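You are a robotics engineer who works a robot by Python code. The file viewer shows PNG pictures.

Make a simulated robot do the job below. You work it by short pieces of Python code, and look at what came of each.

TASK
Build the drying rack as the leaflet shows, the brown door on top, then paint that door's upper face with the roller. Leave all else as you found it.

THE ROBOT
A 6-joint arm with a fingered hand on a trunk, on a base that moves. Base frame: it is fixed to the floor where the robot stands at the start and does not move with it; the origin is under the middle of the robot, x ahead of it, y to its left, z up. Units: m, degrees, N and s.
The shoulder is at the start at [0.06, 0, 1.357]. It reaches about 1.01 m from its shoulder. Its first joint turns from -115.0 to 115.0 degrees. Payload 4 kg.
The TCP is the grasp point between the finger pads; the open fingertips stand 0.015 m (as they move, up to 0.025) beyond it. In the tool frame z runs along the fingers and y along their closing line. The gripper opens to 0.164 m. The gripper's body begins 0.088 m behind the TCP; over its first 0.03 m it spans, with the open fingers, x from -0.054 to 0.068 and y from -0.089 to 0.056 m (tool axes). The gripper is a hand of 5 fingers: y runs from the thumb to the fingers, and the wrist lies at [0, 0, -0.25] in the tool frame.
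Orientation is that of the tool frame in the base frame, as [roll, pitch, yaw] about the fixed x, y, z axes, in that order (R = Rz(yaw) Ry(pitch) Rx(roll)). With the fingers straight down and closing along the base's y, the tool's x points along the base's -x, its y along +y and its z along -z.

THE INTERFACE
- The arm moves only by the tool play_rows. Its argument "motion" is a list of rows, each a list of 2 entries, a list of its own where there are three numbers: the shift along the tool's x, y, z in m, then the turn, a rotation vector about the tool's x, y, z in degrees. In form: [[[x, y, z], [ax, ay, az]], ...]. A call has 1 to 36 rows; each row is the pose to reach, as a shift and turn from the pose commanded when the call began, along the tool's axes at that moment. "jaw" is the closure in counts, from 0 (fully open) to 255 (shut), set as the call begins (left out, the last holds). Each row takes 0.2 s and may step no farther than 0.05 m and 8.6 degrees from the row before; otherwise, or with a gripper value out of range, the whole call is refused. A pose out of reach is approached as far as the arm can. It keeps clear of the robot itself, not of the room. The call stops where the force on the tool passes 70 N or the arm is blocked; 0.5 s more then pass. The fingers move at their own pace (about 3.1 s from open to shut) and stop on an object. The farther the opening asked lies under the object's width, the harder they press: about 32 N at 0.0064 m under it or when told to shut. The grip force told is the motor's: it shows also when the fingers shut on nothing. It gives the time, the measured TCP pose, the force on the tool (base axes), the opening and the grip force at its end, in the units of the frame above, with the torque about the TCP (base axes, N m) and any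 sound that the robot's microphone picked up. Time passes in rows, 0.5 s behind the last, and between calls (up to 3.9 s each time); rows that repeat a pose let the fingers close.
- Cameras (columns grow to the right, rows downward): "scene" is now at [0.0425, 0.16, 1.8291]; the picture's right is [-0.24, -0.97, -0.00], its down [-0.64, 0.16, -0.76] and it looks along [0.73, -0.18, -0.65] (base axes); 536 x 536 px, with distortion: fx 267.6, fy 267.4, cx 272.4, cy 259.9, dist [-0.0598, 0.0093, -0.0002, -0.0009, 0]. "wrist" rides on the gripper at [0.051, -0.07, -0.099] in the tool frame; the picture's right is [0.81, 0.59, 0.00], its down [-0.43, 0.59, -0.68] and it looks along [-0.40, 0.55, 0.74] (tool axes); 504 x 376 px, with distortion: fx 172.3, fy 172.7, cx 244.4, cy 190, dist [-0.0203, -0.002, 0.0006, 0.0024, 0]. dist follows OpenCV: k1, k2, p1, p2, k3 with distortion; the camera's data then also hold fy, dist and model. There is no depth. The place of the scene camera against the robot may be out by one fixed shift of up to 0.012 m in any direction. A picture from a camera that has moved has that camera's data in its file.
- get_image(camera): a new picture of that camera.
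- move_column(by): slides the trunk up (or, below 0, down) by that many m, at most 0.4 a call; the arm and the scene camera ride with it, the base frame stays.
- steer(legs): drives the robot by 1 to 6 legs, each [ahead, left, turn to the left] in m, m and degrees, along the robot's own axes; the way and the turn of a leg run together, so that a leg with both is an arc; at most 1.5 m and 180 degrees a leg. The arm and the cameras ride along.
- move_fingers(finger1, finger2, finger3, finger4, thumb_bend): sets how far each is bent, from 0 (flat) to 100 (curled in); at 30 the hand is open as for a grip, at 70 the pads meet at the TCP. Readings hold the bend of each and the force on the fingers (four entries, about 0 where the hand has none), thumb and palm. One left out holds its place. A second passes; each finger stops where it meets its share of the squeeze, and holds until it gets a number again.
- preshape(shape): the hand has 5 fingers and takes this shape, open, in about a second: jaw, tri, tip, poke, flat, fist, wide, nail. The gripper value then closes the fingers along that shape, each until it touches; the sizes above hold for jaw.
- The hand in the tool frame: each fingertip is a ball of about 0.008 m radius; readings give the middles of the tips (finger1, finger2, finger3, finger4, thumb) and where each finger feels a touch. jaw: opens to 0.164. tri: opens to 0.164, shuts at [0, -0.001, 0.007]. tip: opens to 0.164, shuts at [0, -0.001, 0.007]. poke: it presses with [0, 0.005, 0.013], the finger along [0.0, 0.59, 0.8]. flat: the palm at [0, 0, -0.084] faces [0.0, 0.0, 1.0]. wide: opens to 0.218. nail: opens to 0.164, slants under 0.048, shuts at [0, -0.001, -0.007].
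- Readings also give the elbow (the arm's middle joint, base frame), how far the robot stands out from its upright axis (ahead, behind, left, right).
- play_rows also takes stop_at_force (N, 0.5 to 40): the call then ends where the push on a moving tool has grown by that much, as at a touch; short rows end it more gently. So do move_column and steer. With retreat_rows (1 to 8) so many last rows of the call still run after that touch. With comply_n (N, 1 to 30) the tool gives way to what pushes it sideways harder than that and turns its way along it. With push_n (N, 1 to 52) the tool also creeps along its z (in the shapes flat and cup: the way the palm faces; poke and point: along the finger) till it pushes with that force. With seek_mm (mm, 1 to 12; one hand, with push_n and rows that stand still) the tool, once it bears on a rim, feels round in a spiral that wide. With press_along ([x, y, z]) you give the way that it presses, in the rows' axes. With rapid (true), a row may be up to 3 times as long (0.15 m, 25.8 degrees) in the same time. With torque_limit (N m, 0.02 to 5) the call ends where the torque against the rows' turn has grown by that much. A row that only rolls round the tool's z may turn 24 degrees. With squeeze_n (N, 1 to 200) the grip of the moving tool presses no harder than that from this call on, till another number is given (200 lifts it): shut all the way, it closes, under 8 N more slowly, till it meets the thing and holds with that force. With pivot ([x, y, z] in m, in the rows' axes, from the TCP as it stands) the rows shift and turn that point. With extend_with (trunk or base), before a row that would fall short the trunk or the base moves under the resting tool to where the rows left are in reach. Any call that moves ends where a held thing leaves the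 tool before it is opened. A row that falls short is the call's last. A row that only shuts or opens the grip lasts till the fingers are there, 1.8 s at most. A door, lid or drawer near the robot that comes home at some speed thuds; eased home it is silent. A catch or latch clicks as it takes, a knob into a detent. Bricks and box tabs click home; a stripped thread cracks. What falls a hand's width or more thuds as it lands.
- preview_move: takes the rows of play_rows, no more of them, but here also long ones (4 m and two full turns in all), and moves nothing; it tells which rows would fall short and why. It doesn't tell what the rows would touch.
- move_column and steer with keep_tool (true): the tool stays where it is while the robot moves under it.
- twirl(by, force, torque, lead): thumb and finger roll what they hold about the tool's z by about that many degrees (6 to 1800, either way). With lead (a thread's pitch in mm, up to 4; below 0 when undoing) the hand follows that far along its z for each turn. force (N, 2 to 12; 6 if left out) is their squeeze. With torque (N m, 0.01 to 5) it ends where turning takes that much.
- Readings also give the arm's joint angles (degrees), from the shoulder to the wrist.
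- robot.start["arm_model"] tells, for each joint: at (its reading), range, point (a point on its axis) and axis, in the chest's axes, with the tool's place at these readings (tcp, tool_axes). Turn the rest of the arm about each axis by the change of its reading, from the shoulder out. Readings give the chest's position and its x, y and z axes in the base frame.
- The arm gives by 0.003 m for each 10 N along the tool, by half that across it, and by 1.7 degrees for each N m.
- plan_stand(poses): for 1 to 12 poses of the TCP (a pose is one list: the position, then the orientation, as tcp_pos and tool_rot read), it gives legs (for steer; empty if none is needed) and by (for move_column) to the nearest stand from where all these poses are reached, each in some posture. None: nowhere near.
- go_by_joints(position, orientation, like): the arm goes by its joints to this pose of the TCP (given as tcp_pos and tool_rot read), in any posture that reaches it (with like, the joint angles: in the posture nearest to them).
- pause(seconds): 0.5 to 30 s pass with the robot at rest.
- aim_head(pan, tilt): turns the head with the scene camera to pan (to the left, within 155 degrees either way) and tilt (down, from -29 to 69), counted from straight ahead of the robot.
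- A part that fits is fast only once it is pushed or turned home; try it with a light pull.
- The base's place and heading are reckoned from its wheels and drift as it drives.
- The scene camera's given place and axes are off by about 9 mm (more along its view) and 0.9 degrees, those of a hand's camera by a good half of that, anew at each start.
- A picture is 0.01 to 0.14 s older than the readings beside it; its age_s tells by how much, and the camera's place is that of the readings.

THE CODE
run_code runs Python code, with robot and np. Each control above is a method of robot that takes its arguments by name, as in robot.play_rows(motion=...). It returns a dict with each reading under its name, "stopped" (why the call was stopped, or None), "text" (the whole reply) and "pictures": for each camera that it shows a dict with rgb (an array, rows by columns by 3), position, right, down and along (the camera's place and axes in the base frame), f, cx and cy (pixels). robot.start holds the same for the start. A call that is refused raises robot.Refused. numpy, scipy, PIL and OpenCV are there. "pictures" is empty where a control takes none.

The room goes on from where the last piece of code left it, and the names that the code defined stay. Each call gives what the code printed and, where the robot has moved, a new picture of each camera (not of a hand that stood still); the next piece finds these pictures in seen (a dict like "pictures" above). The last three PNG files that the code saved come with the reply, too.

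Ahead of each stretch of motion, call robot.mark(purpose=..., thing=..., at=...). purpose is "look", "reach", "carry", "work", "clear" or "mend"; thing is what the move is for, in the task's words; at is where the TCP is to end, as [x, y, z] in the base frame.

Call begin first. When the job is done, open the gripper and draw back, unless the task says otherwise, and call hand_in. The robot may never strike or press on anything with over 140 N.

Request:
begin()

```text
The code runs in /workdir/runs/start0.
t: 0.0
tcp_pos: [0.4176, -0.2739, 0.9702]
tool_rot: [180.0, -0.1, -179.9]
force: [-0.1, 0.6, -0.6]
ft_torque: [0.01, 0.0, 0.0]
grip_width: 0.1637
grip_force: 0.1
shape: jaw
bend: [30.0, 30.0, 30.0, 30.0, 30.0]
finger forces: [0.0, 0.1, 0.1, 0.0, 0.1, 0.1]
fingertips: [[0.0853, -0.0282, 0.007], [0.0534, 0.073, 0.0072], [-0.0529, 0.072, 0.0066], [-0.084, -0.0285, 0.0071], [0.0004, -0.0902, 0.007]]
joint angles: [37.4, 43.4, 0.0, 116.2, 0.0, 20.4, -127.4]
elbow: [0.2732, -0.1637, 1.5871]
trunk travel left (down, up): [-0.885, 0.105]
robot x, y, heading: [-0.0002, 0.0001, -0.0]
stands out: [0.514, 0.308, 0.308, 0.371]
chest position: [0.0017, -0.0, 1.3577]
chest axes: [[1.0, 0.0, -0.0012], [0.0, 1.0, 0.0004], [0.0012, -0.0004, 1.0]]
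head pan, tilt: [-13.9, 40.8]
at 0 s; pictures: scene, wrist
```

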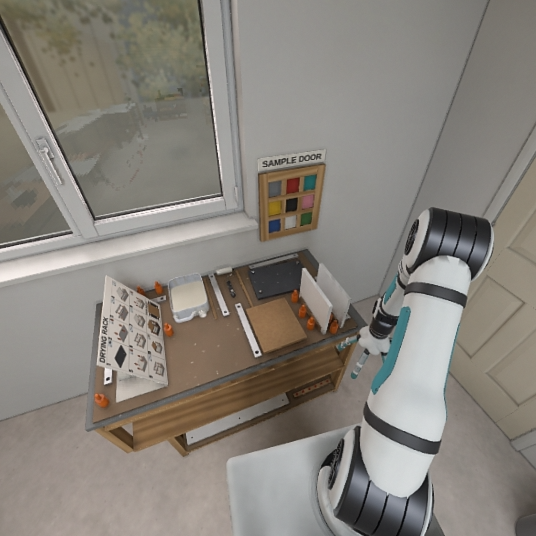

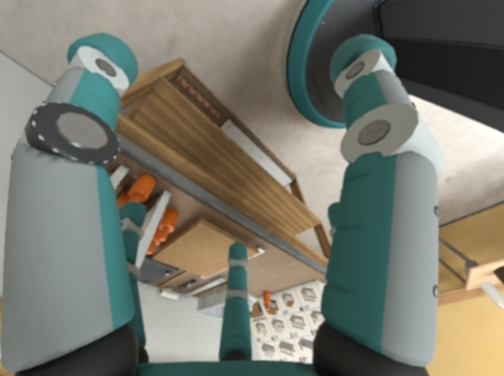

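```python
from PIL import Image
import cv2, json
s=robot.start
print(s.keys())
for k,v in s.items():
    if k not in('pictures','text'): print(k,v)
p=s['pictures']['scene']
print({k:v for k,v in p.items() if k!='rgb'})
im=Image.fromarray(p['rgb'])
im.crop((80,230,380,440)).resize((1500,1050),Image.LANCZOS).save('a.png')
im.crop((90,265,190,400)).resize((1000,1350),Image.LANCZOS).save('b.png')
```

```text
dict_keys(['stopped', 'text', 't', 'tcp_pos', 'tool_rot', 'force', 'ft_torque', 'grip_width', 'grip_force', 'shape', 'bend', 'finger forces', 'fingertips', 'joint angles', 'elbow', 'trunk travel left (down, up)', 'robot x, y, heading', 'stands out', 'chest position', 'chest axes', 'head pan, tilt', 'pictures', 'arm_model'])
stopped None
t 0.0
tcp_pos [0.4176, -0.2739, 0.9702]
tool_rot [180.0, -0.1, -179.9]
force [-0.1, 0.6, -0.6]
ft_torque [0.01, 0.0, 0.0]
grip_width 0.1637
grip_force 0.1
shape jaw
bend [30.0, 30.0, 30.0, 30.0, 30.0]
finger forces [0.0, 0.1, 0.1, 0.0, 0.1, 0.1]
fingertips [[0.0853, -0.0282, 0.007], [0.0534, 0.073, 0.0072], [-0.0529, 0.072, 0.0066], [-0.084, -0.0285, 0.0071], [0.0004, -0.0902, 0.007]]
joint angles [37.4, 43.4, 0.0, 116.2, 0.0, 20.4, -127.4]
elbow [0.2732, -0.1637, 1.5871]
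trunk travel left (down, up) [-0.885, 0.105]
robot x, y, heading [-0.0002, 0.0001, -0.0]
stands out [0.514, 0.308, 0.308, 0.371]
chest position [0.0017, -0.0, 1.3577]
chest axes [[1.0, 0.0, -0.0012], [0.0, 1.0, 0.0004], [0.0012, -0.0004, 1.0]]
head pan, tilt [-13.9, 40.8]
arm_model {'at': [37.37, 43.41, 0.0, 116.17, 0.0, 20.41, -127.37], 'range': [[-112.0, 112.0], [-18.0, 155.0], [0.0, 0.0], [2.0, 147.0], [-164.0, 164.0], [-81.0, 81.0], [-172.0, 172.0]], 'point': [[0.0584, 0.0005, -0.0996], [0.0583, 0.0005, 0.0004], [0.116, -0.0436, 0.0774], [0.2732, -0.1637, 0.2302], [0.3382, -0.2133, 0.1227], [0.4147, -0.2716, -0.1349], [0.4148, -0.2716, -0.2049]], 'axis': [[0.0012, -0.0004, -1.0], [0.6069, 0.7948, 0.0005], [0.0, 0.0, 0.0], [0.6069, 0.7948, 0.0005], [0.2784, -0.212, -0.9368], [0.6069, 0.7948, 0.0005], [0.0013, -0.0004, -1.0]], 'slides': [False, False, False, False, False, False, False], 'tcp': [0.4151, -0.2717, -0.3849], 'tool_axes': [[-1.0, 0.0, -0.0013], [0.0, 1.0, -0.0004], [0.0013, -0.0004, -1.0]]}
{'position': array([0.0425, 0.16  , 1.8291]), 'right': array([-2.399e-01, -9.708e-01, -1.000e-04]), 'down': array([-0.6353,  0.157 , -0.7561]), 'along': array([ 0.7341, -0.1814, -0.6544]), 'f': 267.6, 'cx': 272.4, 'cy': 259.9, 'fy': 267.4, 'dist': array([-0.0598,  0.0093, -0.0002, -0.0009,  0.    ]), 'model': 'radial', 'age_s': 0.037}
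at 0 s; pictures: a.png, b.png
```

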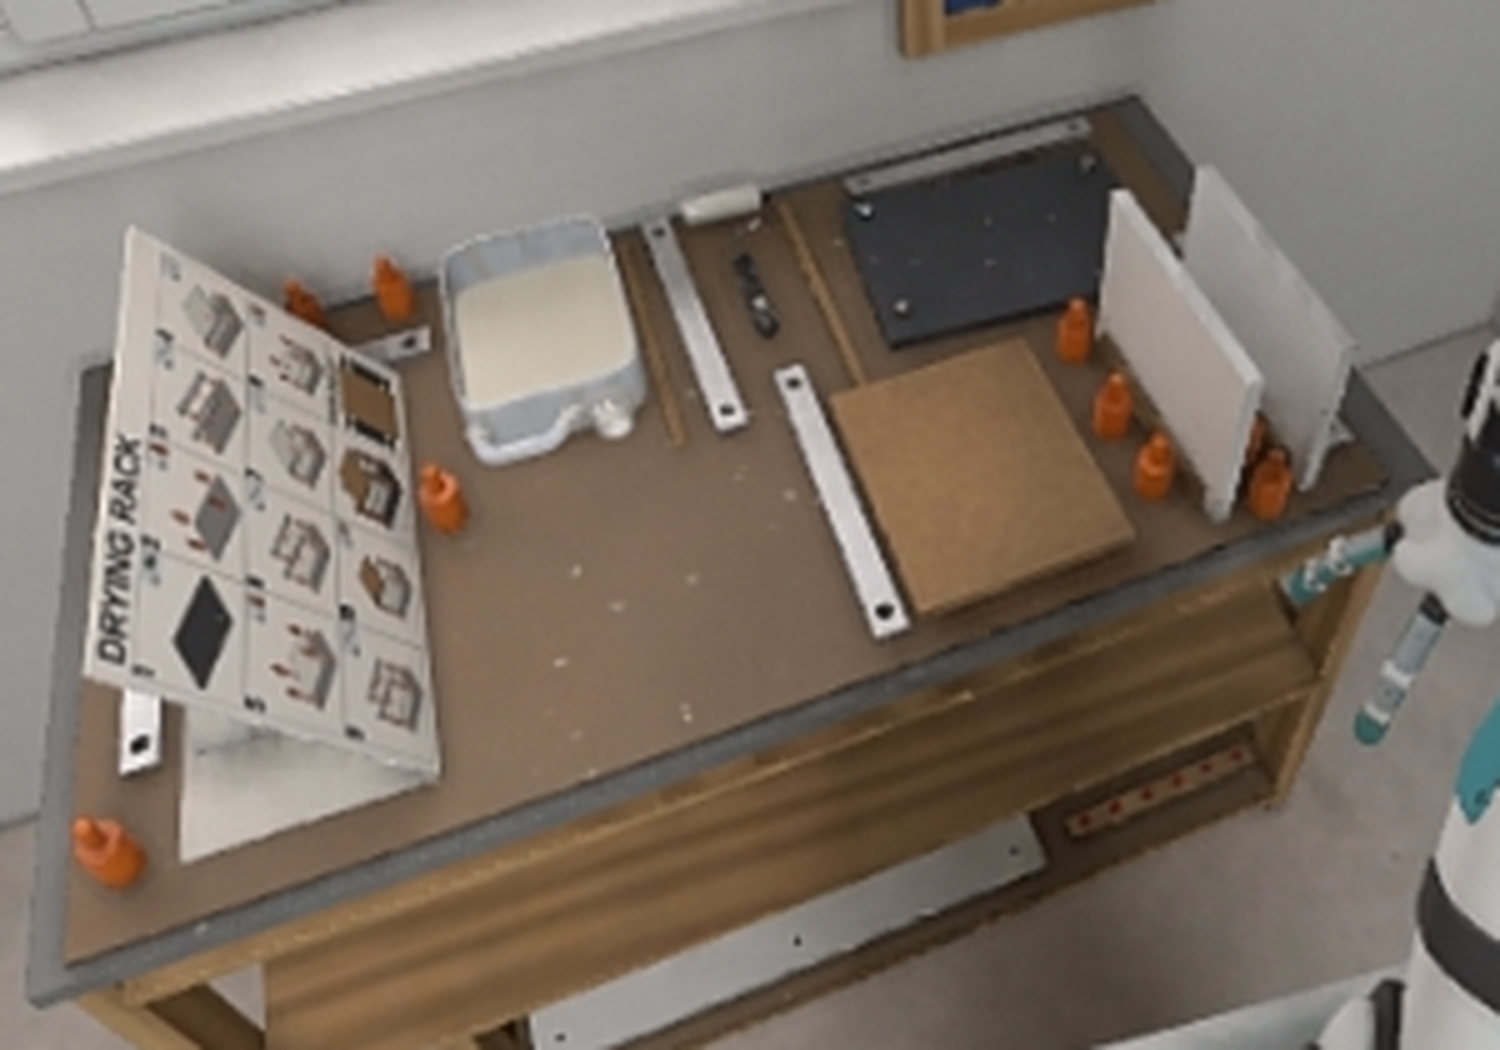

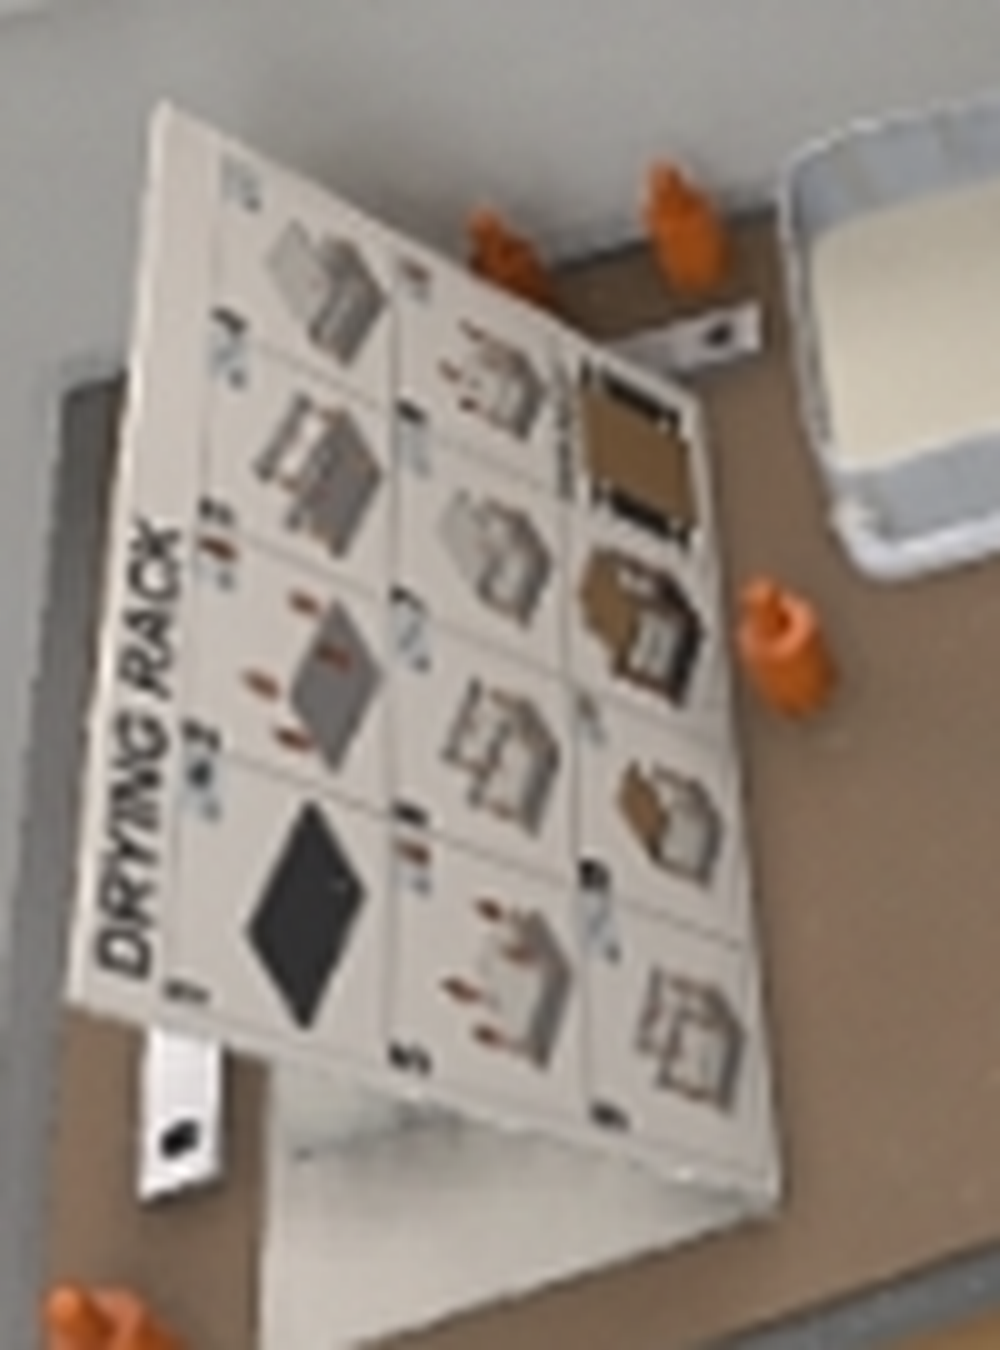

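```python
from scipy.spatial.transform import Rotation as Rot
np.set_printoptions(precision=4,suppress=True,linewidth=160)
def Kd(p): return np.array([[p['f'],0,p['cx']],[0,p.get('fy',p['f']),p['cy']],[0,0,1.]]),np.array(p['dist'],float)
def Rc(p):
    R=np.array([p['right'],p['down'],p['along']],float).T
    u,_,vt=np.linalg.svd(R); return u@vt
def ray(p,uv):
    K,d=Kd(p); uv=np.array(uv,float).reshape(-1,1,2)
    n=cv2.undistortPointsIter(uv,K,d,None,None,(cv2.TERM_CRITERIA_COUNT|cv2.TERM_CRITERIA_EPS,50,1e-9)).reshape(-1,2)
    r=np.c_[n,np.ones(len(n))]@Rc(p).T
    return r/np.linalg.norm(r,axis=1,keepdims=True)
def onz(p,uv,z):
    r=ray(p,uv); o=np.array(p['position']); t=(z-o[2])/r[:,2]
    return o+r*t[:,None]
def proj(p,P):
    P=np.array(P,float).reshape(-1,3); c=(P-p['position'])@Rc(p)
    K,d=Kd(p); x=c[:,0]/c[:,2]; y=c[:,1]/c[:,2]; r2=x*x+y*y
    k=1+d[0]*r2+d[1]*r2**2+d[4]*r2**3
    xd=x*k+2*d[2]*x*y+d[3]*(r2+2*x*x); yd=y*k+d[2]*(r2+2*y*y)+2*d[3]*x*y
    return np.c_[K[0,0]*xd+K[0,2],K[1,1]*yd+K[1,2]]
def tri(obs):
    A=np.zeros((3,3));b=np.zeros(3)
    for p,uv in obs:
        r=ray(p,uv)[0];M=np.eye(3)-np.outer(r,r);A+=M;b+=M@p['position']
    X=np.linalg.solve(A,b)
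    return X,[ (proj(p,X)[0]-uv).round(1) for p,uv in obs]
def crop(p,box,s,name,grid=True):
    from PIL import ImageDraw
    im=Image.fromarray(p['rgb']).crop(box); im=im.resize((im.width*s,im.height*s),Image.BICUBIC)
    if grid:
        d=ImageDraw.Draw(im); st=10 if s>=5 else 20
        for x in range((box[0]//st+1)*st,box[2],st):
            X=(x-box[0]+.5)*s; d.line([(X,0),(X,8)],fill=(255,255,0)); d.text((X+2,8),str(x),fill=(255,255,0))
        for y in range((box[1]//st+1)*st,box[3],st):
            Y=(y-box[1]+.5)*s; d.line([(0,Y),(8,Y)],fill=(255,255,0)); d.text((10,Y-4),str(y),fill=(255,255,0))
    im.save(name); return im
S0=robot.start['pictures']['scene']; W0=robot.start['pictures']['wrist']
for z in (0.7,0.8,0.9):
    print(z,onz(S0,[(86,430),(367,326),(308,249),(96,304)],z))
print(onz(S0,[(184,455),(335,391)],0))
crop(W0,(100,130,340,376),5,'a.png')
```

```text
0.7 [[ 0.5141  0.7767  0.7   ]
 [ 0.6973 -0.4952  0.7   ]
 [ 1.3608 -0.4142  0.7   ]
 [ 1.1806  0.8839  0.7   ]]
0.8 [[ 0.4723  0.722   0.8   ]
 [ 0.6393 -0.4372  0.8   ]
 [ 1.244  -0.3634  0.8   ]
 [ 1.0798  0.8198  0.8   ]]
0.9 [[ 0.4306  0.6674  0.9   ]
 [ 0.5814 -0.3791  0.9   ]
 [ 1.1273 -0.3125  0.9   ]
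 [ 0.979   0.7557  0.9   ]]
[[ 0.5418  0.5622  0.    ]
 [ 0.6799 -0.4329 -0.    ]]
at 0 s; pictures: a.png
```

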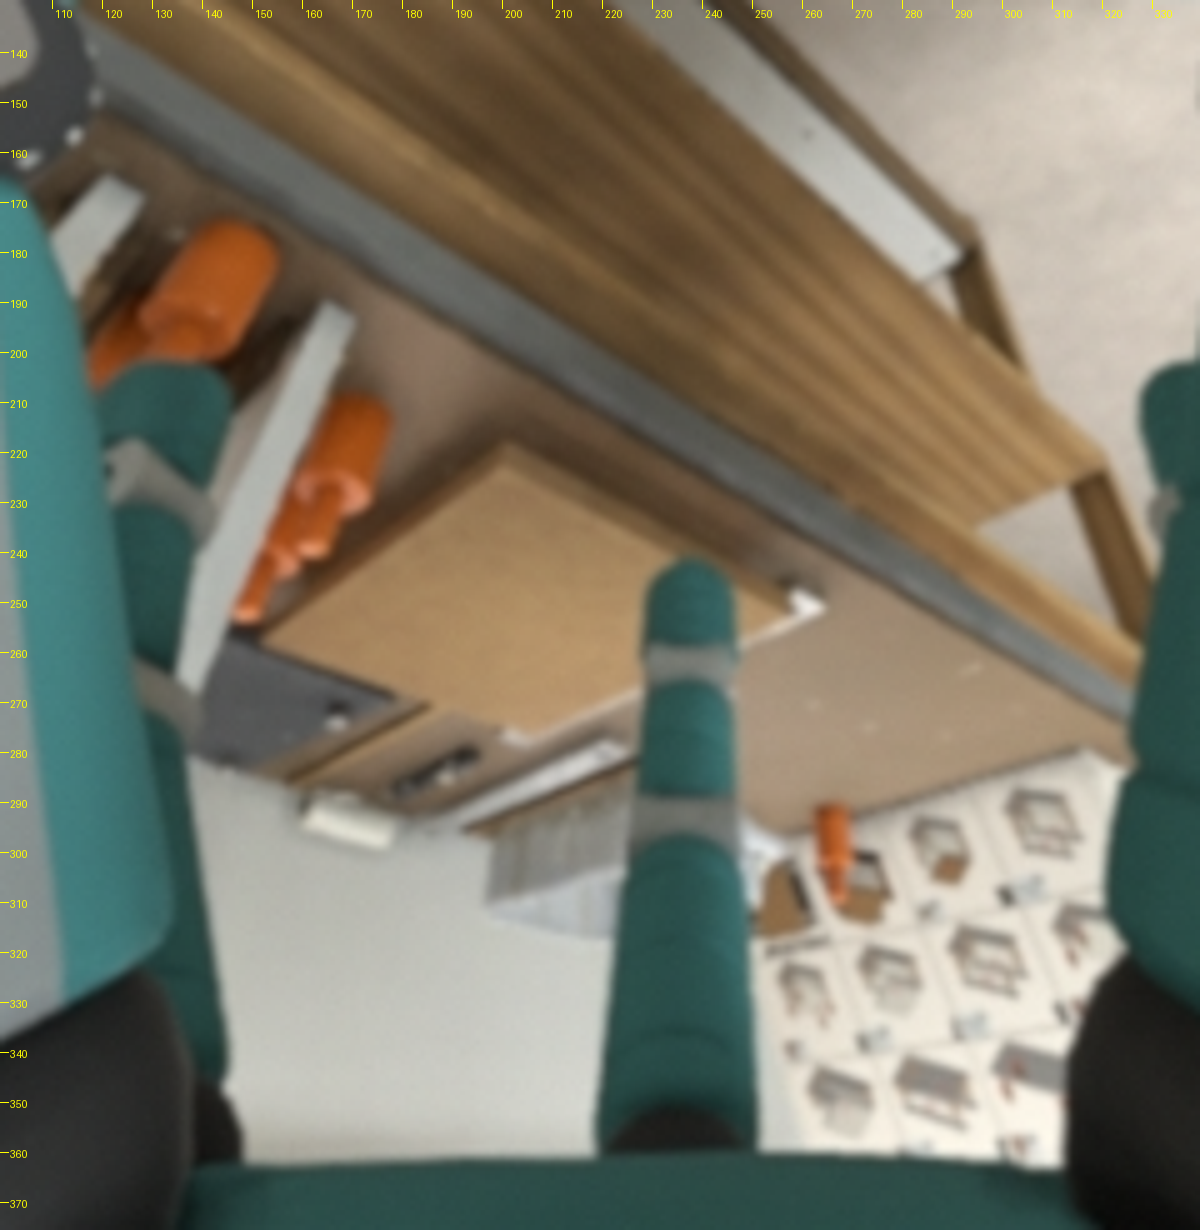

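```python
for a,b in [((306.1,336.5),(201,222)),((284.9,297.7),(152,257.5)),((263.9,351.9),(258,252)),((246.5,309),(205,278)),((166,323),(266.5,309.5)),((311.4,316.5),(162,239)),((167.5,385),(316,279))]:
    print(tri([(S0,a),(W0,b)]))
```

```text
(array([ 0.6419, -0.1385,  0.8221]), [array([-0. ,  0.3]), array([-0.5,  0.3])])
(array([ 0.8742, -0.1092,  0.8297]), [array([ 0.1, -0.2]), array([ 0.4, -0.2])])
(array([0.6107, 0.0556, 0.8252]), [array([-0. ,  0.7]), array([-0.8,  0.6])])
(array([0.8477, 0.0861, 0.8334]), [array([ 0.1, -0.3]), array([ 0.4, -0.3])])
(array([0.821 , 0.4441, 0.8682]), [array([-0.1,  0.5]), array([-0.4,  0.3])])
(array([ 0.7078, -0.182 ,  0.8652]), [array([-0.1,  0.3]), array([-0.7,  0.3])])
(array([0.5748, 0.4477, 0.7929]), [array([0. , 1.1]), array([-0.7,  0.6])])
at 0 s; pictures: none, as the robot has not moved
```

```python
from PIL import ImageDraw
TH=np.radians(8.2)
def B2W(P):
    P=np.array(P,float); c,s=np.cos(TH),np.sin(TH)
    return P@np.array([[c,s,0],[-s,c,0],[0,0,1]])
def W2B(P):
    P=np.array(P,float); c,s=np.cos(TH),np.sin(TH)
    return P@np.array([[c,-s,0],[s,c,0],[0,0,1]])
def ortho(p,z,ur,vr,res,name,step=0.05):
    us=np.arange(ur[1],ur[0],-res); vs=np.arange(vr[1],vr[0],-res)
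    V,U=np.meshgrid(vs,us); P=B2W(np.c_[U.ravel(),V.ravel(),np.full(U.size,z)])
    uv=proj(p,P).astype(np.float32)
    bad=((P-p['position'])@Rc(p))[:,2]<0.01; uv[bad]=-10
    out=cv2.remap(p['rgb'],uv[:,0].reshape(U.shape),uv[:,1].reshape(U.shape),cv2.INTER_CUBIC)
    im=Image.fromarray(out); d=ImageDraw.Draw(im)
    if step:
        for u in np.arange(np.ceil(ur[0]/step)*step,ur[1],step):
            y=(ur[1]-u)/res; d.line([(0,y),(10,y)],fill=(255,255,0)); d.text((12,y-5),'%.2f'%u,fill=(255,255,0))
            for v in np.arange(np.ceil(vr[0]/step)*step,vr[1],step):
                x=(vr[1]-v)/res; d.ellipse([x-1,y-1,x+1,y+1],fill=(0,255,255))
        for v in np.arange(np.ceil(vr[0]/step)*step,vr[1],step):
            x=(vr[1]-v)/res; d.line([(x,0),(x,10)],fill=(255,255,0)); d.text((x-12,12),'%.2f'%v,fill=(255,255,0))
    if name: im.save(name)
    return im
ortho(S0,0.805,(0.5,1.3),(-0.65,0.75),0.001,'a.png')
def planeview(p,C,size,name):
    # C: TL,TR,BR,BL pixel corners
    K,d=Kd(p); r=ray(p,C)@Rc(p); n=r[:,:2]/r[:,2:]
    H=cv2.getPerspectiveTransform(np.float32([[0,0],[size[0],0],size,[0,size[1]]]),np.float32(n))
    X,Y=np.meshgrid(np.arange(size[0]),np.arange(size[1])); q=np.c_[X.ravel(),Y.ravel(),np.ones(X.size)]@H.T
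    q=q/q[:,2:]; uv=proj(p,q@Rc(p).T+p['position']).astype(np.float32)
    Image.fromarray(cv2.remap(p['rgb'],uv[:,0].reshape(X.shape),uv[:,1].reshape(X.shape),cv2.INTER_CUBIC)).save(name)
planeview(S0,[(96.5,364.5),(106,275),(160,305),(167.5,385)],(1200,900),'b.png')
```

```text
at 0 s; pictures: a.png, b.png
```

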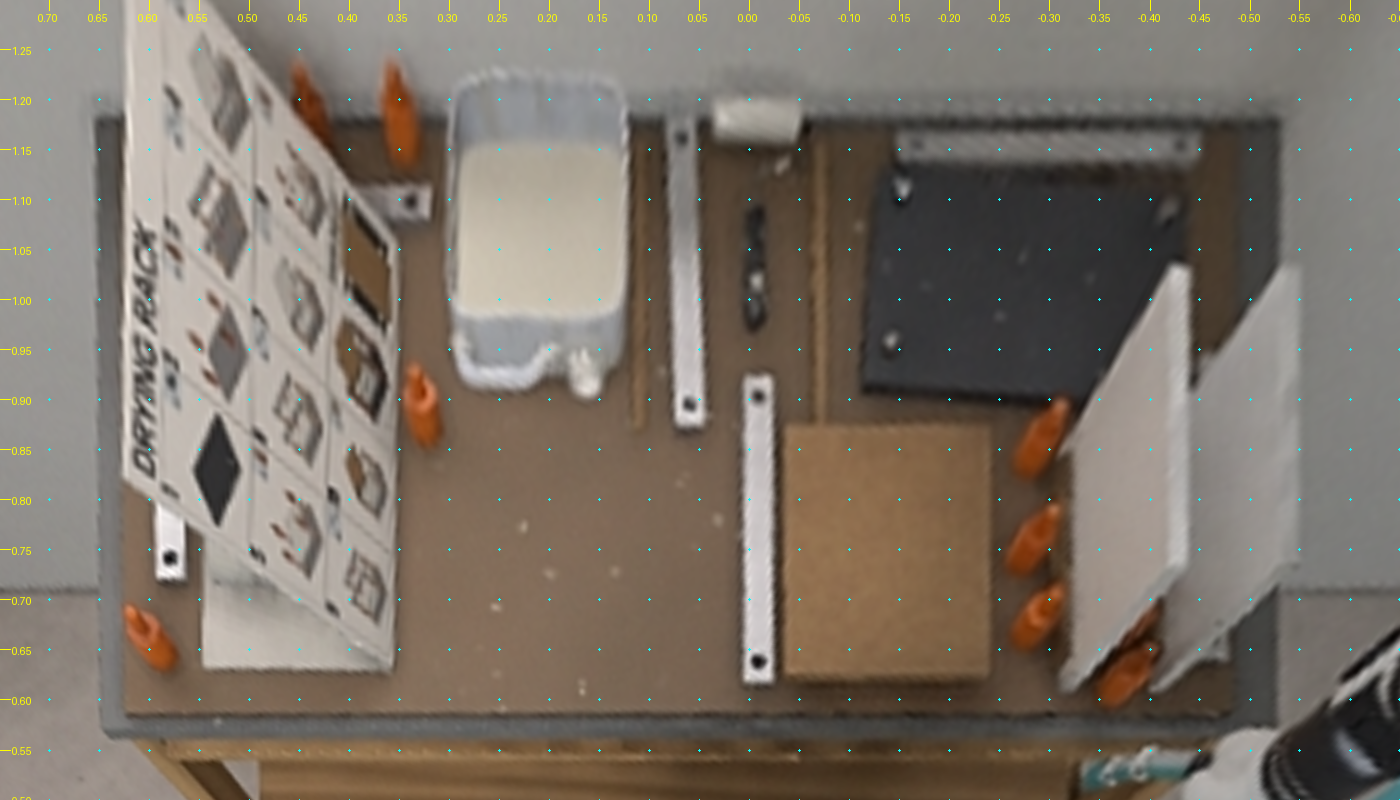

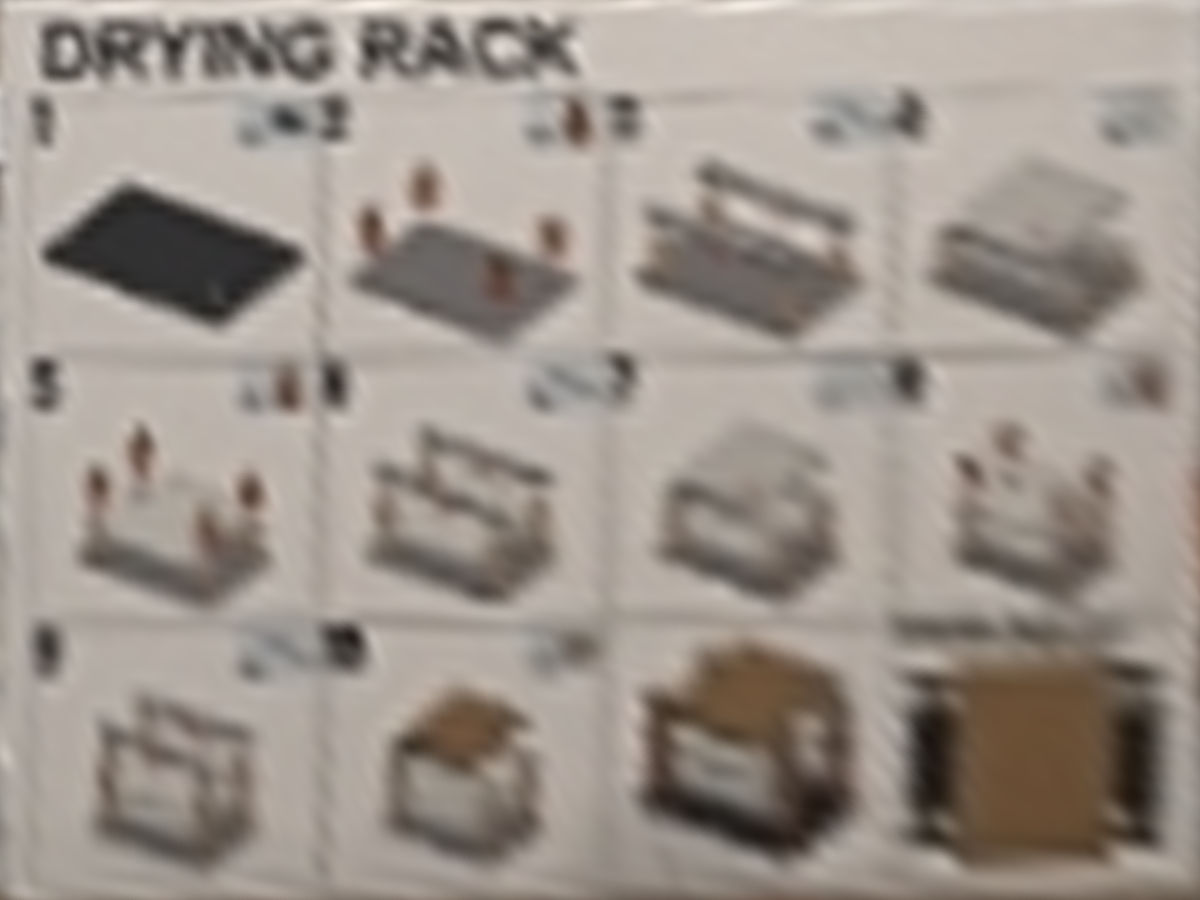

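```python
import time
print(W2B(onz(S0,[(352,303),(380,295),(450,372),(520,445),(0,420),(80,401),(184,455),(335,391)],0)))
ortho(S0,0.0,(-0.3,1.5),(-1.8,1.6),0.003,'a.png',step=0.2)
crop(S0,(230,235,370,365),9,'b.png')
crop(S0,(155,255,255,335),12,'c.png')
print([m for m in dir(robot) if not m.startswith('_')])
```

```text
[[ 1.2169 -1.0763  0.    ]
 [ 1.1969 -1.3708  0.    ]
 [ 0.3945 -1.3655  0.    ]
 [-0.1268 -1.3877  0.    ]
 [ 1.22    1.5746  0.    ]
 [ 1.1713  1.0869 -0.    ]
 [ 0.6164  0.4792  0.    ]
 [ 0.6112 -0.5254 -0.    ]]
['Refused', 'start']
at 0 s; pictures: a.png, b.png, c.png
```

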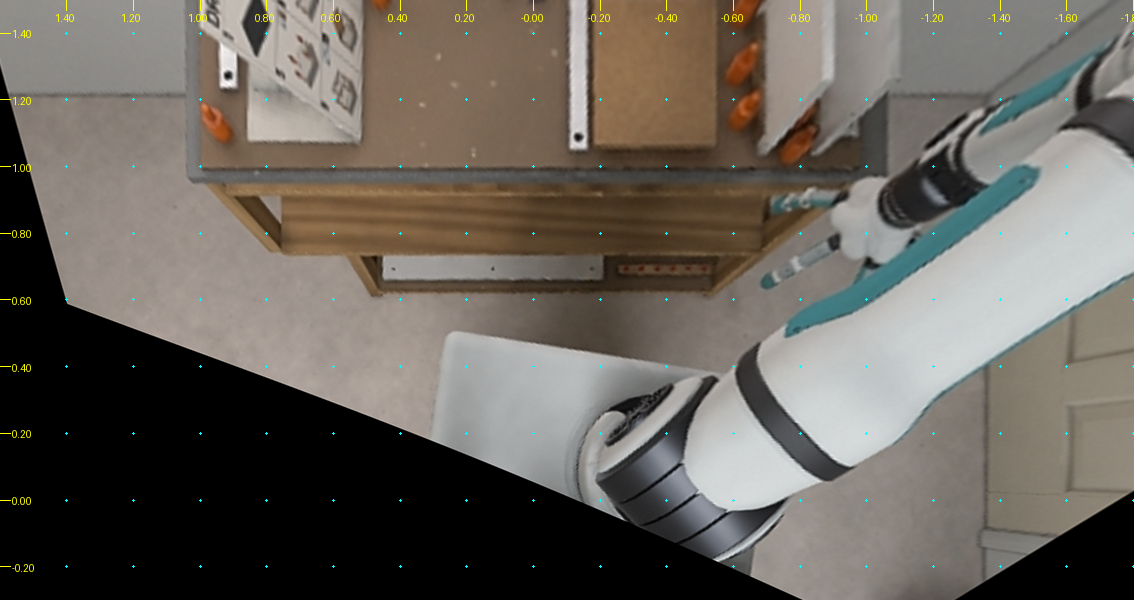

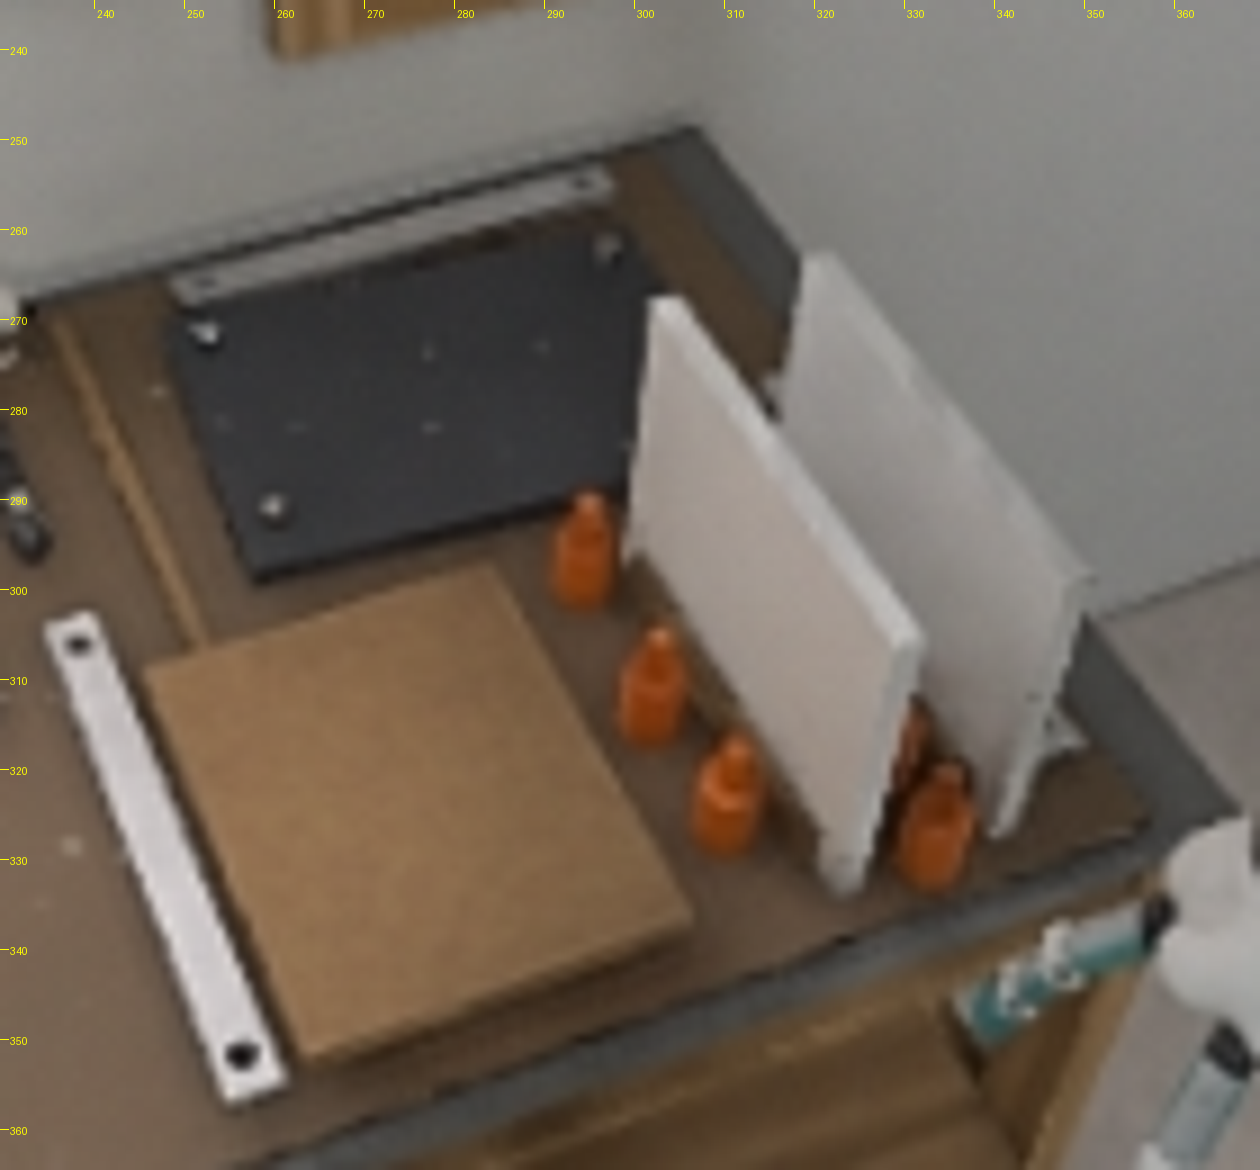

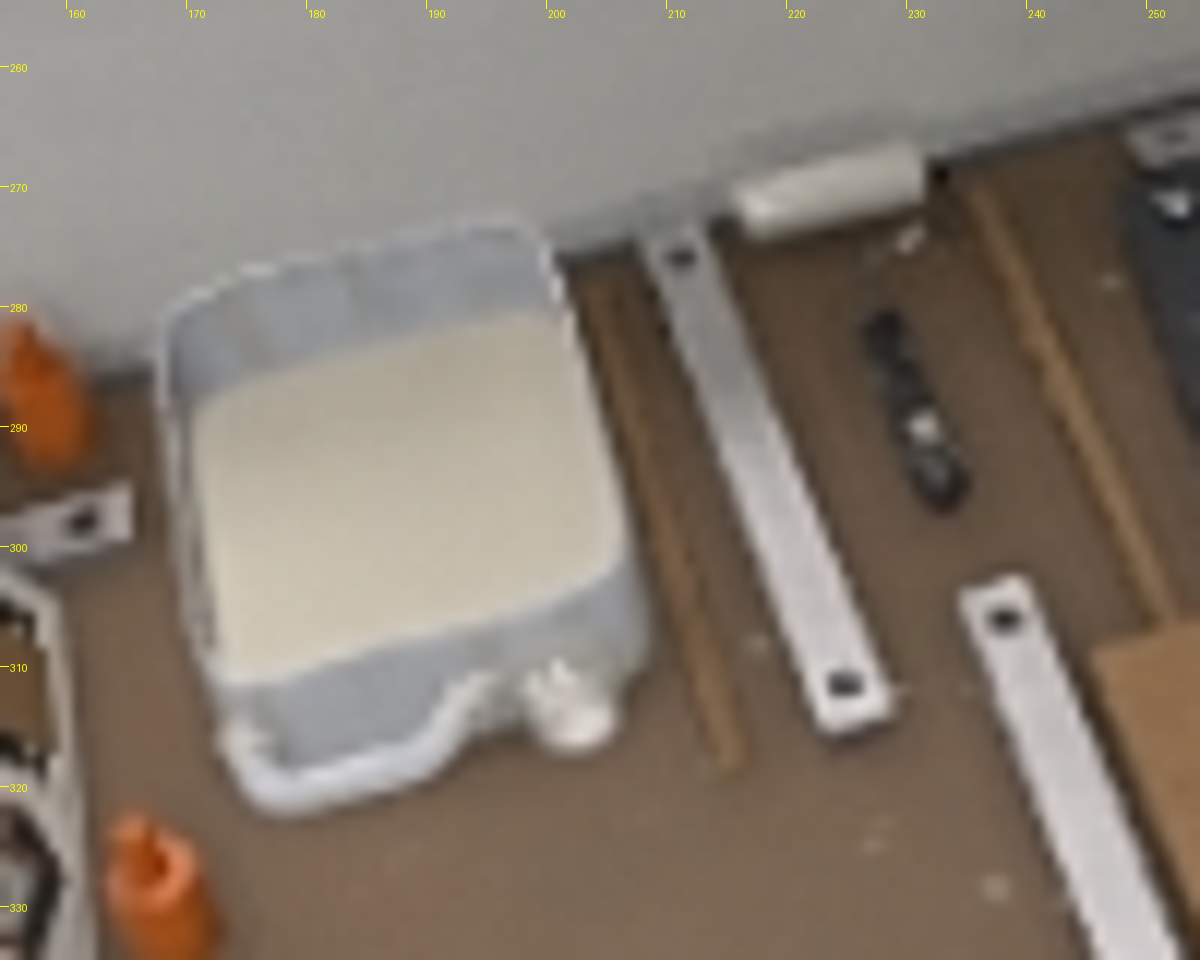

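```python
lib = r'''
import numpy as np, cv2
from scipy.spatial.transform import Rotation as Rot, Slerp
from scipy.optimize import least_squares
AM=robot.start['arm_model']
_at=np.array(AM['at']);_pt=np.array(AM['point']);_ax=np.array(AM['axis']);_rg=np.array(AM['range'])
_R0=np.array(AM['tool_axes']).T; _u,_,_vt=np.linalg.svd(_R0); _R0=_u@_vt; _t0=np.array(AM['tcp'])
JI=[0,1,3,4,5,6]
def fk(q):
    R=np.eye(3);t=np.zeros(3);pts=[]
    for i in JI:
        a=_ax[i]/np.linalg.norm(_ax[i]); pts.append(R@_pt[i]+t)
        Ri=Rot.from_rotvec(a*np.radians(q[i]-_at[i])).as_matrix()
        t=t+R@(_pt[i]-Ri@_pt[i]); R=R@Ri
    return R@_t0+t,R@_R0,np.array(pts)
def ik(p,R,q0):
    def f(x):
        q=np.zeros(7);q[JI]=x;pp,RR,_=fk(q)
        return np.r_[(pp-p)*1000,Rot.from_matrix(RR@R.T).as_rotvec()*300,(x-np.array(q0)[JI])*1e-3]
    x0=np.clip(np.array(q0,float)[JI],_rg[JI,0]+.01,_rg[JI,1]-.01)
    s=least_squares(f,x0,bounds=(_rg[JI,0],_rg[JI,1]),max_nfev=60)
    q=np.zeros(7);q[JI]=s.x
    return q,np.linalg.norm(s.fun[:6])
def Rof(r): return Rot.from_euler('xyz',r['tool_rot'],degrees=True).as_matrix()
def eul(R): return [float(x) for x in Rot.from_matrix(R).as_euler('xyz',degrees=True)]
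def Rz(a): return Rot.from_euler('z',a,degrees=True).as_matrix()
def Ry(a): return Rot.from_euler('y',a,degrees=True).as_matrix()
def Rx(a): return Rot.from_euler('x',a,degrees=True).as_matrix()
RD=np.diag([-1.,1,-1])
'''
exec(lib); open('lib1.py','w').write(lib)
s=robot.start
print(fk(s['joint angles']))
r=robot.preview_move(motion=[[[0,0.2,-0.15],[0,0,0]]]); print(r)
r=robot.plan_stand(poses=[list(B2W([1.10,-0.15,0.86]))+[180,0,188],list(B2W([1.08,-0.42,0.86]))+[180,0,188]]); print(r)
```

```text
(array([ 0.4148, -0.2718, -0.3849]), array([[-1.    ,  0.    ,  0.0012],
       [-0.    ,  1.    , -0.0003],
       [-0.0012, -0.0003, -1.    ]]), array([[ 0.0584,  0.0005, -0.0996],
       [ 0.0583,  0.0005,  0.0004],
       [ 0.2731, -0.1638,  0.2302],
       [ 0.338 , -0.2134,  0.1227],
       [ 0.4144, -0.2717, -0.1349],
       [ 0.4145, -0.2717, -0.2049]]))
{'stopped': None, 'text': 'every row is in reach\nfingertips at the last pose, as now bent (base frame): [[0.332, -0.1, 1.114], [0.364, 0.001, 1.114], [0.47, 0.001, 1.114], [0.502, -0.1, 1.114], [0.417, -0.162, 1.114]]', 'every row is in reach': '', 'fingertips at the last pose, as now bent (base frame)': [[0.332, -0.1, 1.114], [0.364, 0.001, 1.114], [0.47, 0.001, 1.114], [0.502, -0.1, 1.114], [0.417, -0.162, 1.114]], 'pictures': {}}
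{'stopped': None, 'text': 'legs: None\nby: None', 'legs': None, 'by': None, 'pictures': {}}
at 0 s; pictures: scene, wrist
```

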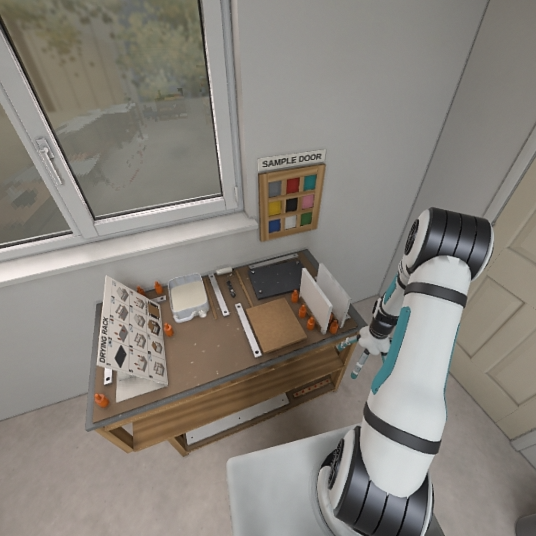

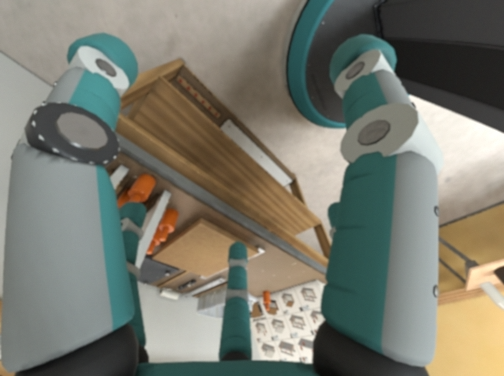

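```python
lib = r'''
import pickle
class St: pass
G=St(); G.r=robot.start; G.cp=np.array(G.r['tcp_pos']); G.cR=Rof(G.r); G.th=8.2; G.o=np.zeros(3); G.log=[]
def RB(): return Rz(G.th)
def B2W(P): return np.array(P,float)@RB().T+G.o
def W2B(P): return (np.array(P,float)-G.o)@RB()
def ori(az,tilt,roll=0):
    # bench frame: fingers lean 'tilt' toward azimuth az; roll 0: thumb on the low side
    return Rz(az)@Ry(-tilt)@Rz(-90+roll)@RD
def tcp(): return W2B(G.r['tcp_pos'])
def tR(): return RB().T@Rof(G.r)
def cmd(): return W2B(G.cp),RB().T@G.cR
def chest(r=None):
    r=r or G.r
    return W2B(r['chest position']),RB().T@np.array(r['chest axes']).T
def ikb(p,R,q0=None,ch=None):
    c,A=ch or chest()
    return ik(A.T@(np.array(p)-c),A.T@R,G.r['joint angles'] if q0 is None else q0)
def stand(u,v,h,z): return np.array([u,v,z]),Rz(h)
def path(wps,step=0.04,dstep=7.0,blend=0.03,start=None,ease=True,endslow=0.0):
    p0,R0=start or cmd()
    P=[np.array(p0)];Rs=[R0]
    for w in wps:
        P.append(np.array(w[0],float)); Rs.append(Rs[-1] if w[1] is None else w[1])
    L=[max(np.linalg.norm(P[i+1]-P[i])/step,np.degrees(Rot.from_matrix(Rs[i].T@Rs[i+1]).magnitude())/dstep,1e-3) for i in range(len(P)-1)]
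    T=np.r_[0,np.cumsum(L)]; sl=Slerp(T,Rot.from_matrix(np.array(Rs))); P=np.array(P)
    tot=T[-1]
    if ease:
        n=int(np.ceil(tot+min(2,tot)))
        v=np.ones(n)
        if n>=4: v[0]=v[-1]=0.3; v[1]=v[-2]=0.72
        elif n==3: v[0]=v[-1]=0.6
        ts=np.cumsum(v)/v.sum()*tot
    else:
        n=max(1,int(np.ceil(tot-1e-6))); ts=np.arange(1,n+1)/n*tot
    out=[]
    for t in np.minimum(ts,tot):
        w=min(blend/step,t,tot-t)
        tt=np.clip(t+np.linspace(-w,w,9),0,tot)
        p=np.array([np.interp(tt,T,P[:,k]).mean() for k in range(3)])
        out.append((p,sl(tt).mean().as_matrix()))
    return out
def check(ps,ch=None,q0=None,show=True):
    q=np.array(G.r['joint angles'] if q0 is None else q0,float);Q=[];E=[]
    for p,R in ps:
        q,e=ikb(p,R,q,ch);Q.append(q);E.append(e)
    Q=np.array(Q)
    if show: print('n',len(ps),'maxerr %.1f'%max(E),'qmin',Q.min(0).round(0),'qmax',Q.max(0).round(0),'end',Q[-1].round(0),'dq %.0f'%(np.abs(np.diff(Q,axis=0)).max() if len(Q)>1 else 0))
    return Q,np.array(E)
def rows(ps):
    p0,R0=cmd()
    return [[[float(x) for x in R0.T@(p-p0)],[float(x) for x in np.degrees(Rot.from_matrix(R0.T@R).as_rotvec())]] for p,R in ps]
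def rep(r=None,more=False):
    r=r or G.r
    print('t',r['t'],'tcp',tcp().round(4),'d',((tcp()-cmd()[0])*1000).round(1),'F',(RB().T@np.array(r['force'])).round(1),'T',(RB().T@np.array(r['ft_torque'])).round(2),'w',r['grip_width'],'gf',r['grip_force'],'ff',r['finger forces'],'stop',r['stopped'])
    known=('t','tcp_pos','tool_rot','force','ft_torque','grip_width','grip_force','shape','bend','finger forces','fingertips','joint angles','elbow','trunk travel left (down, up)','robot x, y, heading','stands out','chest position','chest axes','head pan, tilt')
    for l in r['text'].split('\n'):
        if l.split(':')[0] not in known or (more and l.split(':')[0] in ('bend','fingertips','joint angles','robot x, y, heading','chest position')): print('   ',l)
def sync(): G.cp=np.array(G.r['tcp_pos']); G.cR=Rof(G.r)
def play(ps,quiet=False,force=False,**kw):
    if not force:
        Q,E=check(ps,show=False)
        assert E.max()<3,('ik',E.round(1),Q[E.argmax()])
    kw={k:v for k,v in kw.items() if v is not None}
    for i in range(0,len(ps),36):
        part=ps[i:i+36]
        r=robot.play_rows(motion=rows(part),**kw); G.r=r; G.log.append(r['text'])
        G.cp=B2W(part[-1][0]); G.cR=RB()@part[-1][1]
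        if r['stopped'] or any(k in kw for k in('push_n','comply_n')) or np.linalg.norm(G.cp-r['tcp_pos'])>0.008:
            if not quiet: rep()
            sync(); return r
    if not quiet: rep()
    return r
def go(wps,step=0.04,dstep=7.0,blend=0.03,ease=True,hold=0,**kw):
    ps=path(wps,step,dstep,blend,ease=ease); ps+= [ps[-1]]*hold
    return play(ps,**kw)
def still(n=1,**kw): return play([cmd()]*n,force=True,**kw)
def do(name,quiet=False,**kw):
    p0=np.array(G.r['tcp_pos']);R0=Rof(G.r); dp=R0.T@(G.cp-p0); dR=R0.T@G.cR
    r=getattr(robot,name)(**kw); G.log.append(r['text'])
    if 'tcp_pos' in r:
        G.r=r
        if name in('steer','move_column'):
            G.cp=np.array(r['tcp_pos'])+Rof(r)@dp; G.cR=Rof(r)@dR
        elif name in('go_by_joints','twirl'): sync()
    if not quiet: rep(more=True)
    return r
def mark(purpose,thing,at): robot.mark(purpose=purpose,thing=thing,at=[float(x) for x in B2W(at)])
def tob(p):
    q=dict(p); q['position']=W2B(p['position'])
    for k in('right','down','along'): q[k]=RB().T@np.array(p[k])
    return q
PICS={}
def snap(name,cam):
    r=robot.get_image(camera=cam); p=r['pictures'][cam]
    q=tob(p); q['tcp']=tcp(); q['tR']=tR(); q['cam']=cam; q['tips']=np.array(G.r['fingertips']); q['chest']=chest(); q['head']=G.r['head pan, tilt']; q['frame']=(G.th,G.o.copy())
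    PICS[name]=q; return q
def base():
    x,y,h=G.r['robot x, y, heading']; b=W2B([x,y,0]); return np.array([b[0],b[1],h-G.th])
def leg(u,v,h,frm=None):
    b=base() if frm is None else frm; d=Rz(b[2]).T@np.array([u-b[0],v-b[1],0]); a=h-b[2]
    if abs(a)>1e-3:
        t=np.radians(a); V=np.array([[np.sin(t),-(1-np.cos(t))],[1-np.cos(t),np.sin(t)]])/t
        d=np.linalg.solve(V,d[:2])
    return [float(d[0]),float(d[1]),float(a)]
def ortho(p,z,ur,vr,res,name,step=0.05):
    us=np.arange(ur[1],ur[0],-res); vs=np.arange(vr[1],vr[0],-res)
    V,U=np.meshgrid(vs,us); P=np.c_[U.ravel(),V.ravel(),np.full(U.size,z)]
    uv=proj(p,P).astype(np.float32); c=((P-p['position'])@Rc(p))
    uv[(c[:,2]<0.01)|(np.hypot(c[:,0],c[:,1])>2.2*c[:,2])]=-10
    out=cv2.remap(p['rgb'],uv[:,0].reshape(U.shape),uv[:,1].reshape(U.shape),cv2.INTER_CUBIC)
    im=Image.fromarray(out); d=ImageDraw.Draw(im)
    if step:
        for u in np.arange(np.ceil(ur[0]/step)*step,ur[1],step):
            y=(ur[1]-u)/res; d.line([(0,y),(10,y)],fill=(255,255,0)); d.text((12,y-5),'%.2f'%u,fill=(255,255,0))
            for v in np.arange(np.ceil(vr[0]/step)*step,vr[1],step):
                x=(vr[1]-v)/res; d.ellipse([x-1,y-1,x+1,y+1],fill=(0,255,255))
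        for v in np.arange(np.ceil(vr[0]/step)*step,vr[1],step):
            x=(vr[1]-v)/res; d.line([(x,0),(x,10)],fill=(255,255,0)); d.text((x-12,12),'%.2f'%v,fill=(255,255,0))
    if name: im.save(name)
    return im
'''
exec(lib); open('lib2.py','w').write(lib)
S0=snap('S0','scene'); W0=snap('W0','wrist')
print(base(),tcp())
# hand pose in robot frame for the drive
Rh=Rz(-8.2)@ori(35,15,50); ph=Rz(-8.2)@np.array([0.50,0.27,1.17])
ps=path([(ph,Rh)]); check(ps)
ch=stand(0.25,-0.08,0,1.187)
for p,R in [((0.865,0.325,0.84),ori(35,15,50)),((1.10,-0.15,0.85),ori(-5,15,50)),((1.10,-0.15,0.85),ori(-5,20,50)),((1.08,-0.42,0.85),ori(-24,25,50))]:
    print(ikb(p,R,[0,60,0,60,0,40,-50],ch))
print(leg(0.25,-0.08,0))
```

```text
[-0.0002  0.0001 -8.2   ] [ 0.3743 -0.3307  0.9702]
n 17 maxerr 0.0 qmin [ -31.   17.    0.  117.    1.   18. -127.] qmax [ 36.  43.   0. 133.  15.  28. -56.] end [-31.  18.   0. 119.   2.  28. -56.] dq 7
(array([-36.1147,  56.8873,   0.    ,  79.6046,  -0.494 ,  28.5484, -48.4756]), np.float64(1.186515656918756e-05))
(array([  5.0961,  75.5733,   0.    ,  41.1358,   0.0487,  48.356 , -50.1223]), np.float64(2.434390049034359e-05))
(array([  5.0986,  70.8916,   0.    ,  51.2275,   0.0725,  37.946 , -50.1462]), np.float64(7.268567575368343e-06))
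(array([ 23.7834,  80.1218,   0.    ,  34.6206,  -0.1589,  40.3246, -49.6881]), np.float64(3.354003088407821e-05))
[0.25549031862803623, -0.062087919648568635, 8.2]
at 0 s; pictures: none, as the robot has not moved
```

```python
mark('reach','spacer',(0.75,0.19,1.02))
play(ps)
do('steer',legs=[leg(0.25,-0.08,0)])
print(base())
do('move_column',by=-0.15)
S1=snap('S1','scene'); W1=snap('W1','wrist')
crop(W1,(0,0,504,376),3,'a.png'); crop(S1,(0,200,536,536),3,'b.png')
```

```text
t 4.0 tcp [0.5338 0.198  1.1702] d [0.4 2.1 0.2] F [-0.1  0.3 -0.1] T [-0.03  0.02  0.  ] w 0.1637 gf 0.1 ff [0.1, 0.0, 0.0, 0.0, 0.1, 0.1] stop None
    joints allow a turn about the tool's z of: [220.0, -110.0]
t 6.7 tcp [0.7492 0.1898 1.1691] d [0.1 2.1 0.2] F [-0.2  0.  -0.8] T [-0.03  0.01  0.01] w 0.1637 gf 0.0 ff [0.0, 0.0, 0.0, 0.0, 0.0, 0.0] stop None
    bend: [30.0, 30.0, 30.0, 30.0, 30.0]
    fingertips: [[0.0853, -0.0282, 0.007], [0.0534, 0.073, 0.0072], [-0.0529, 0.072, 0.0066], [-0.084, -0.0285, 0.0071], [0.0004, -0.0902, 0.007]]
    joint angles: [-31.2, 17.9, 0.0, 119.0, 1.9, 28.0, -55.1]
    robot x, y, heading: [0.2569, -0.0447, 7.8]
    chest position: [0.2586, -0.0416, 1.3569]
[ 0.2479 -0.0809 -0.4   ]
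t 9.1 tcp [0.75   0.1906 1.0218] d [0.1 2.1 0.2] F [-0.5  0.4 -0.3] T [0.03 0.02 0.04] w 0.1637 gf 0.1 ff [0.0, 0.1, 0.0, 0.0, 0.1, 0.1] stop None
    bend: [30.0, 30.0, 30.0, 30.0, 30.0]
    fingertips: [[0.0853, -0.0282, 0.007], [0.0534, 0.073, 0.0072], [-0.0529, 0.072, 0.0066], [-0.084, -0.0285, 0.0071], [0.0004, -0.0902, 0.007]]
    joint angles: [-31.3, 18.0, 0.0, 119.0, 1.8, 28.0, -55.0]
    robot x, y, heading: [0.2569, -0.0447, 7.8]
    chest position: [0.2573, -0.0423, 1.2071]
at 9 s; pictures: scene, wrist, a.png, b.png
```

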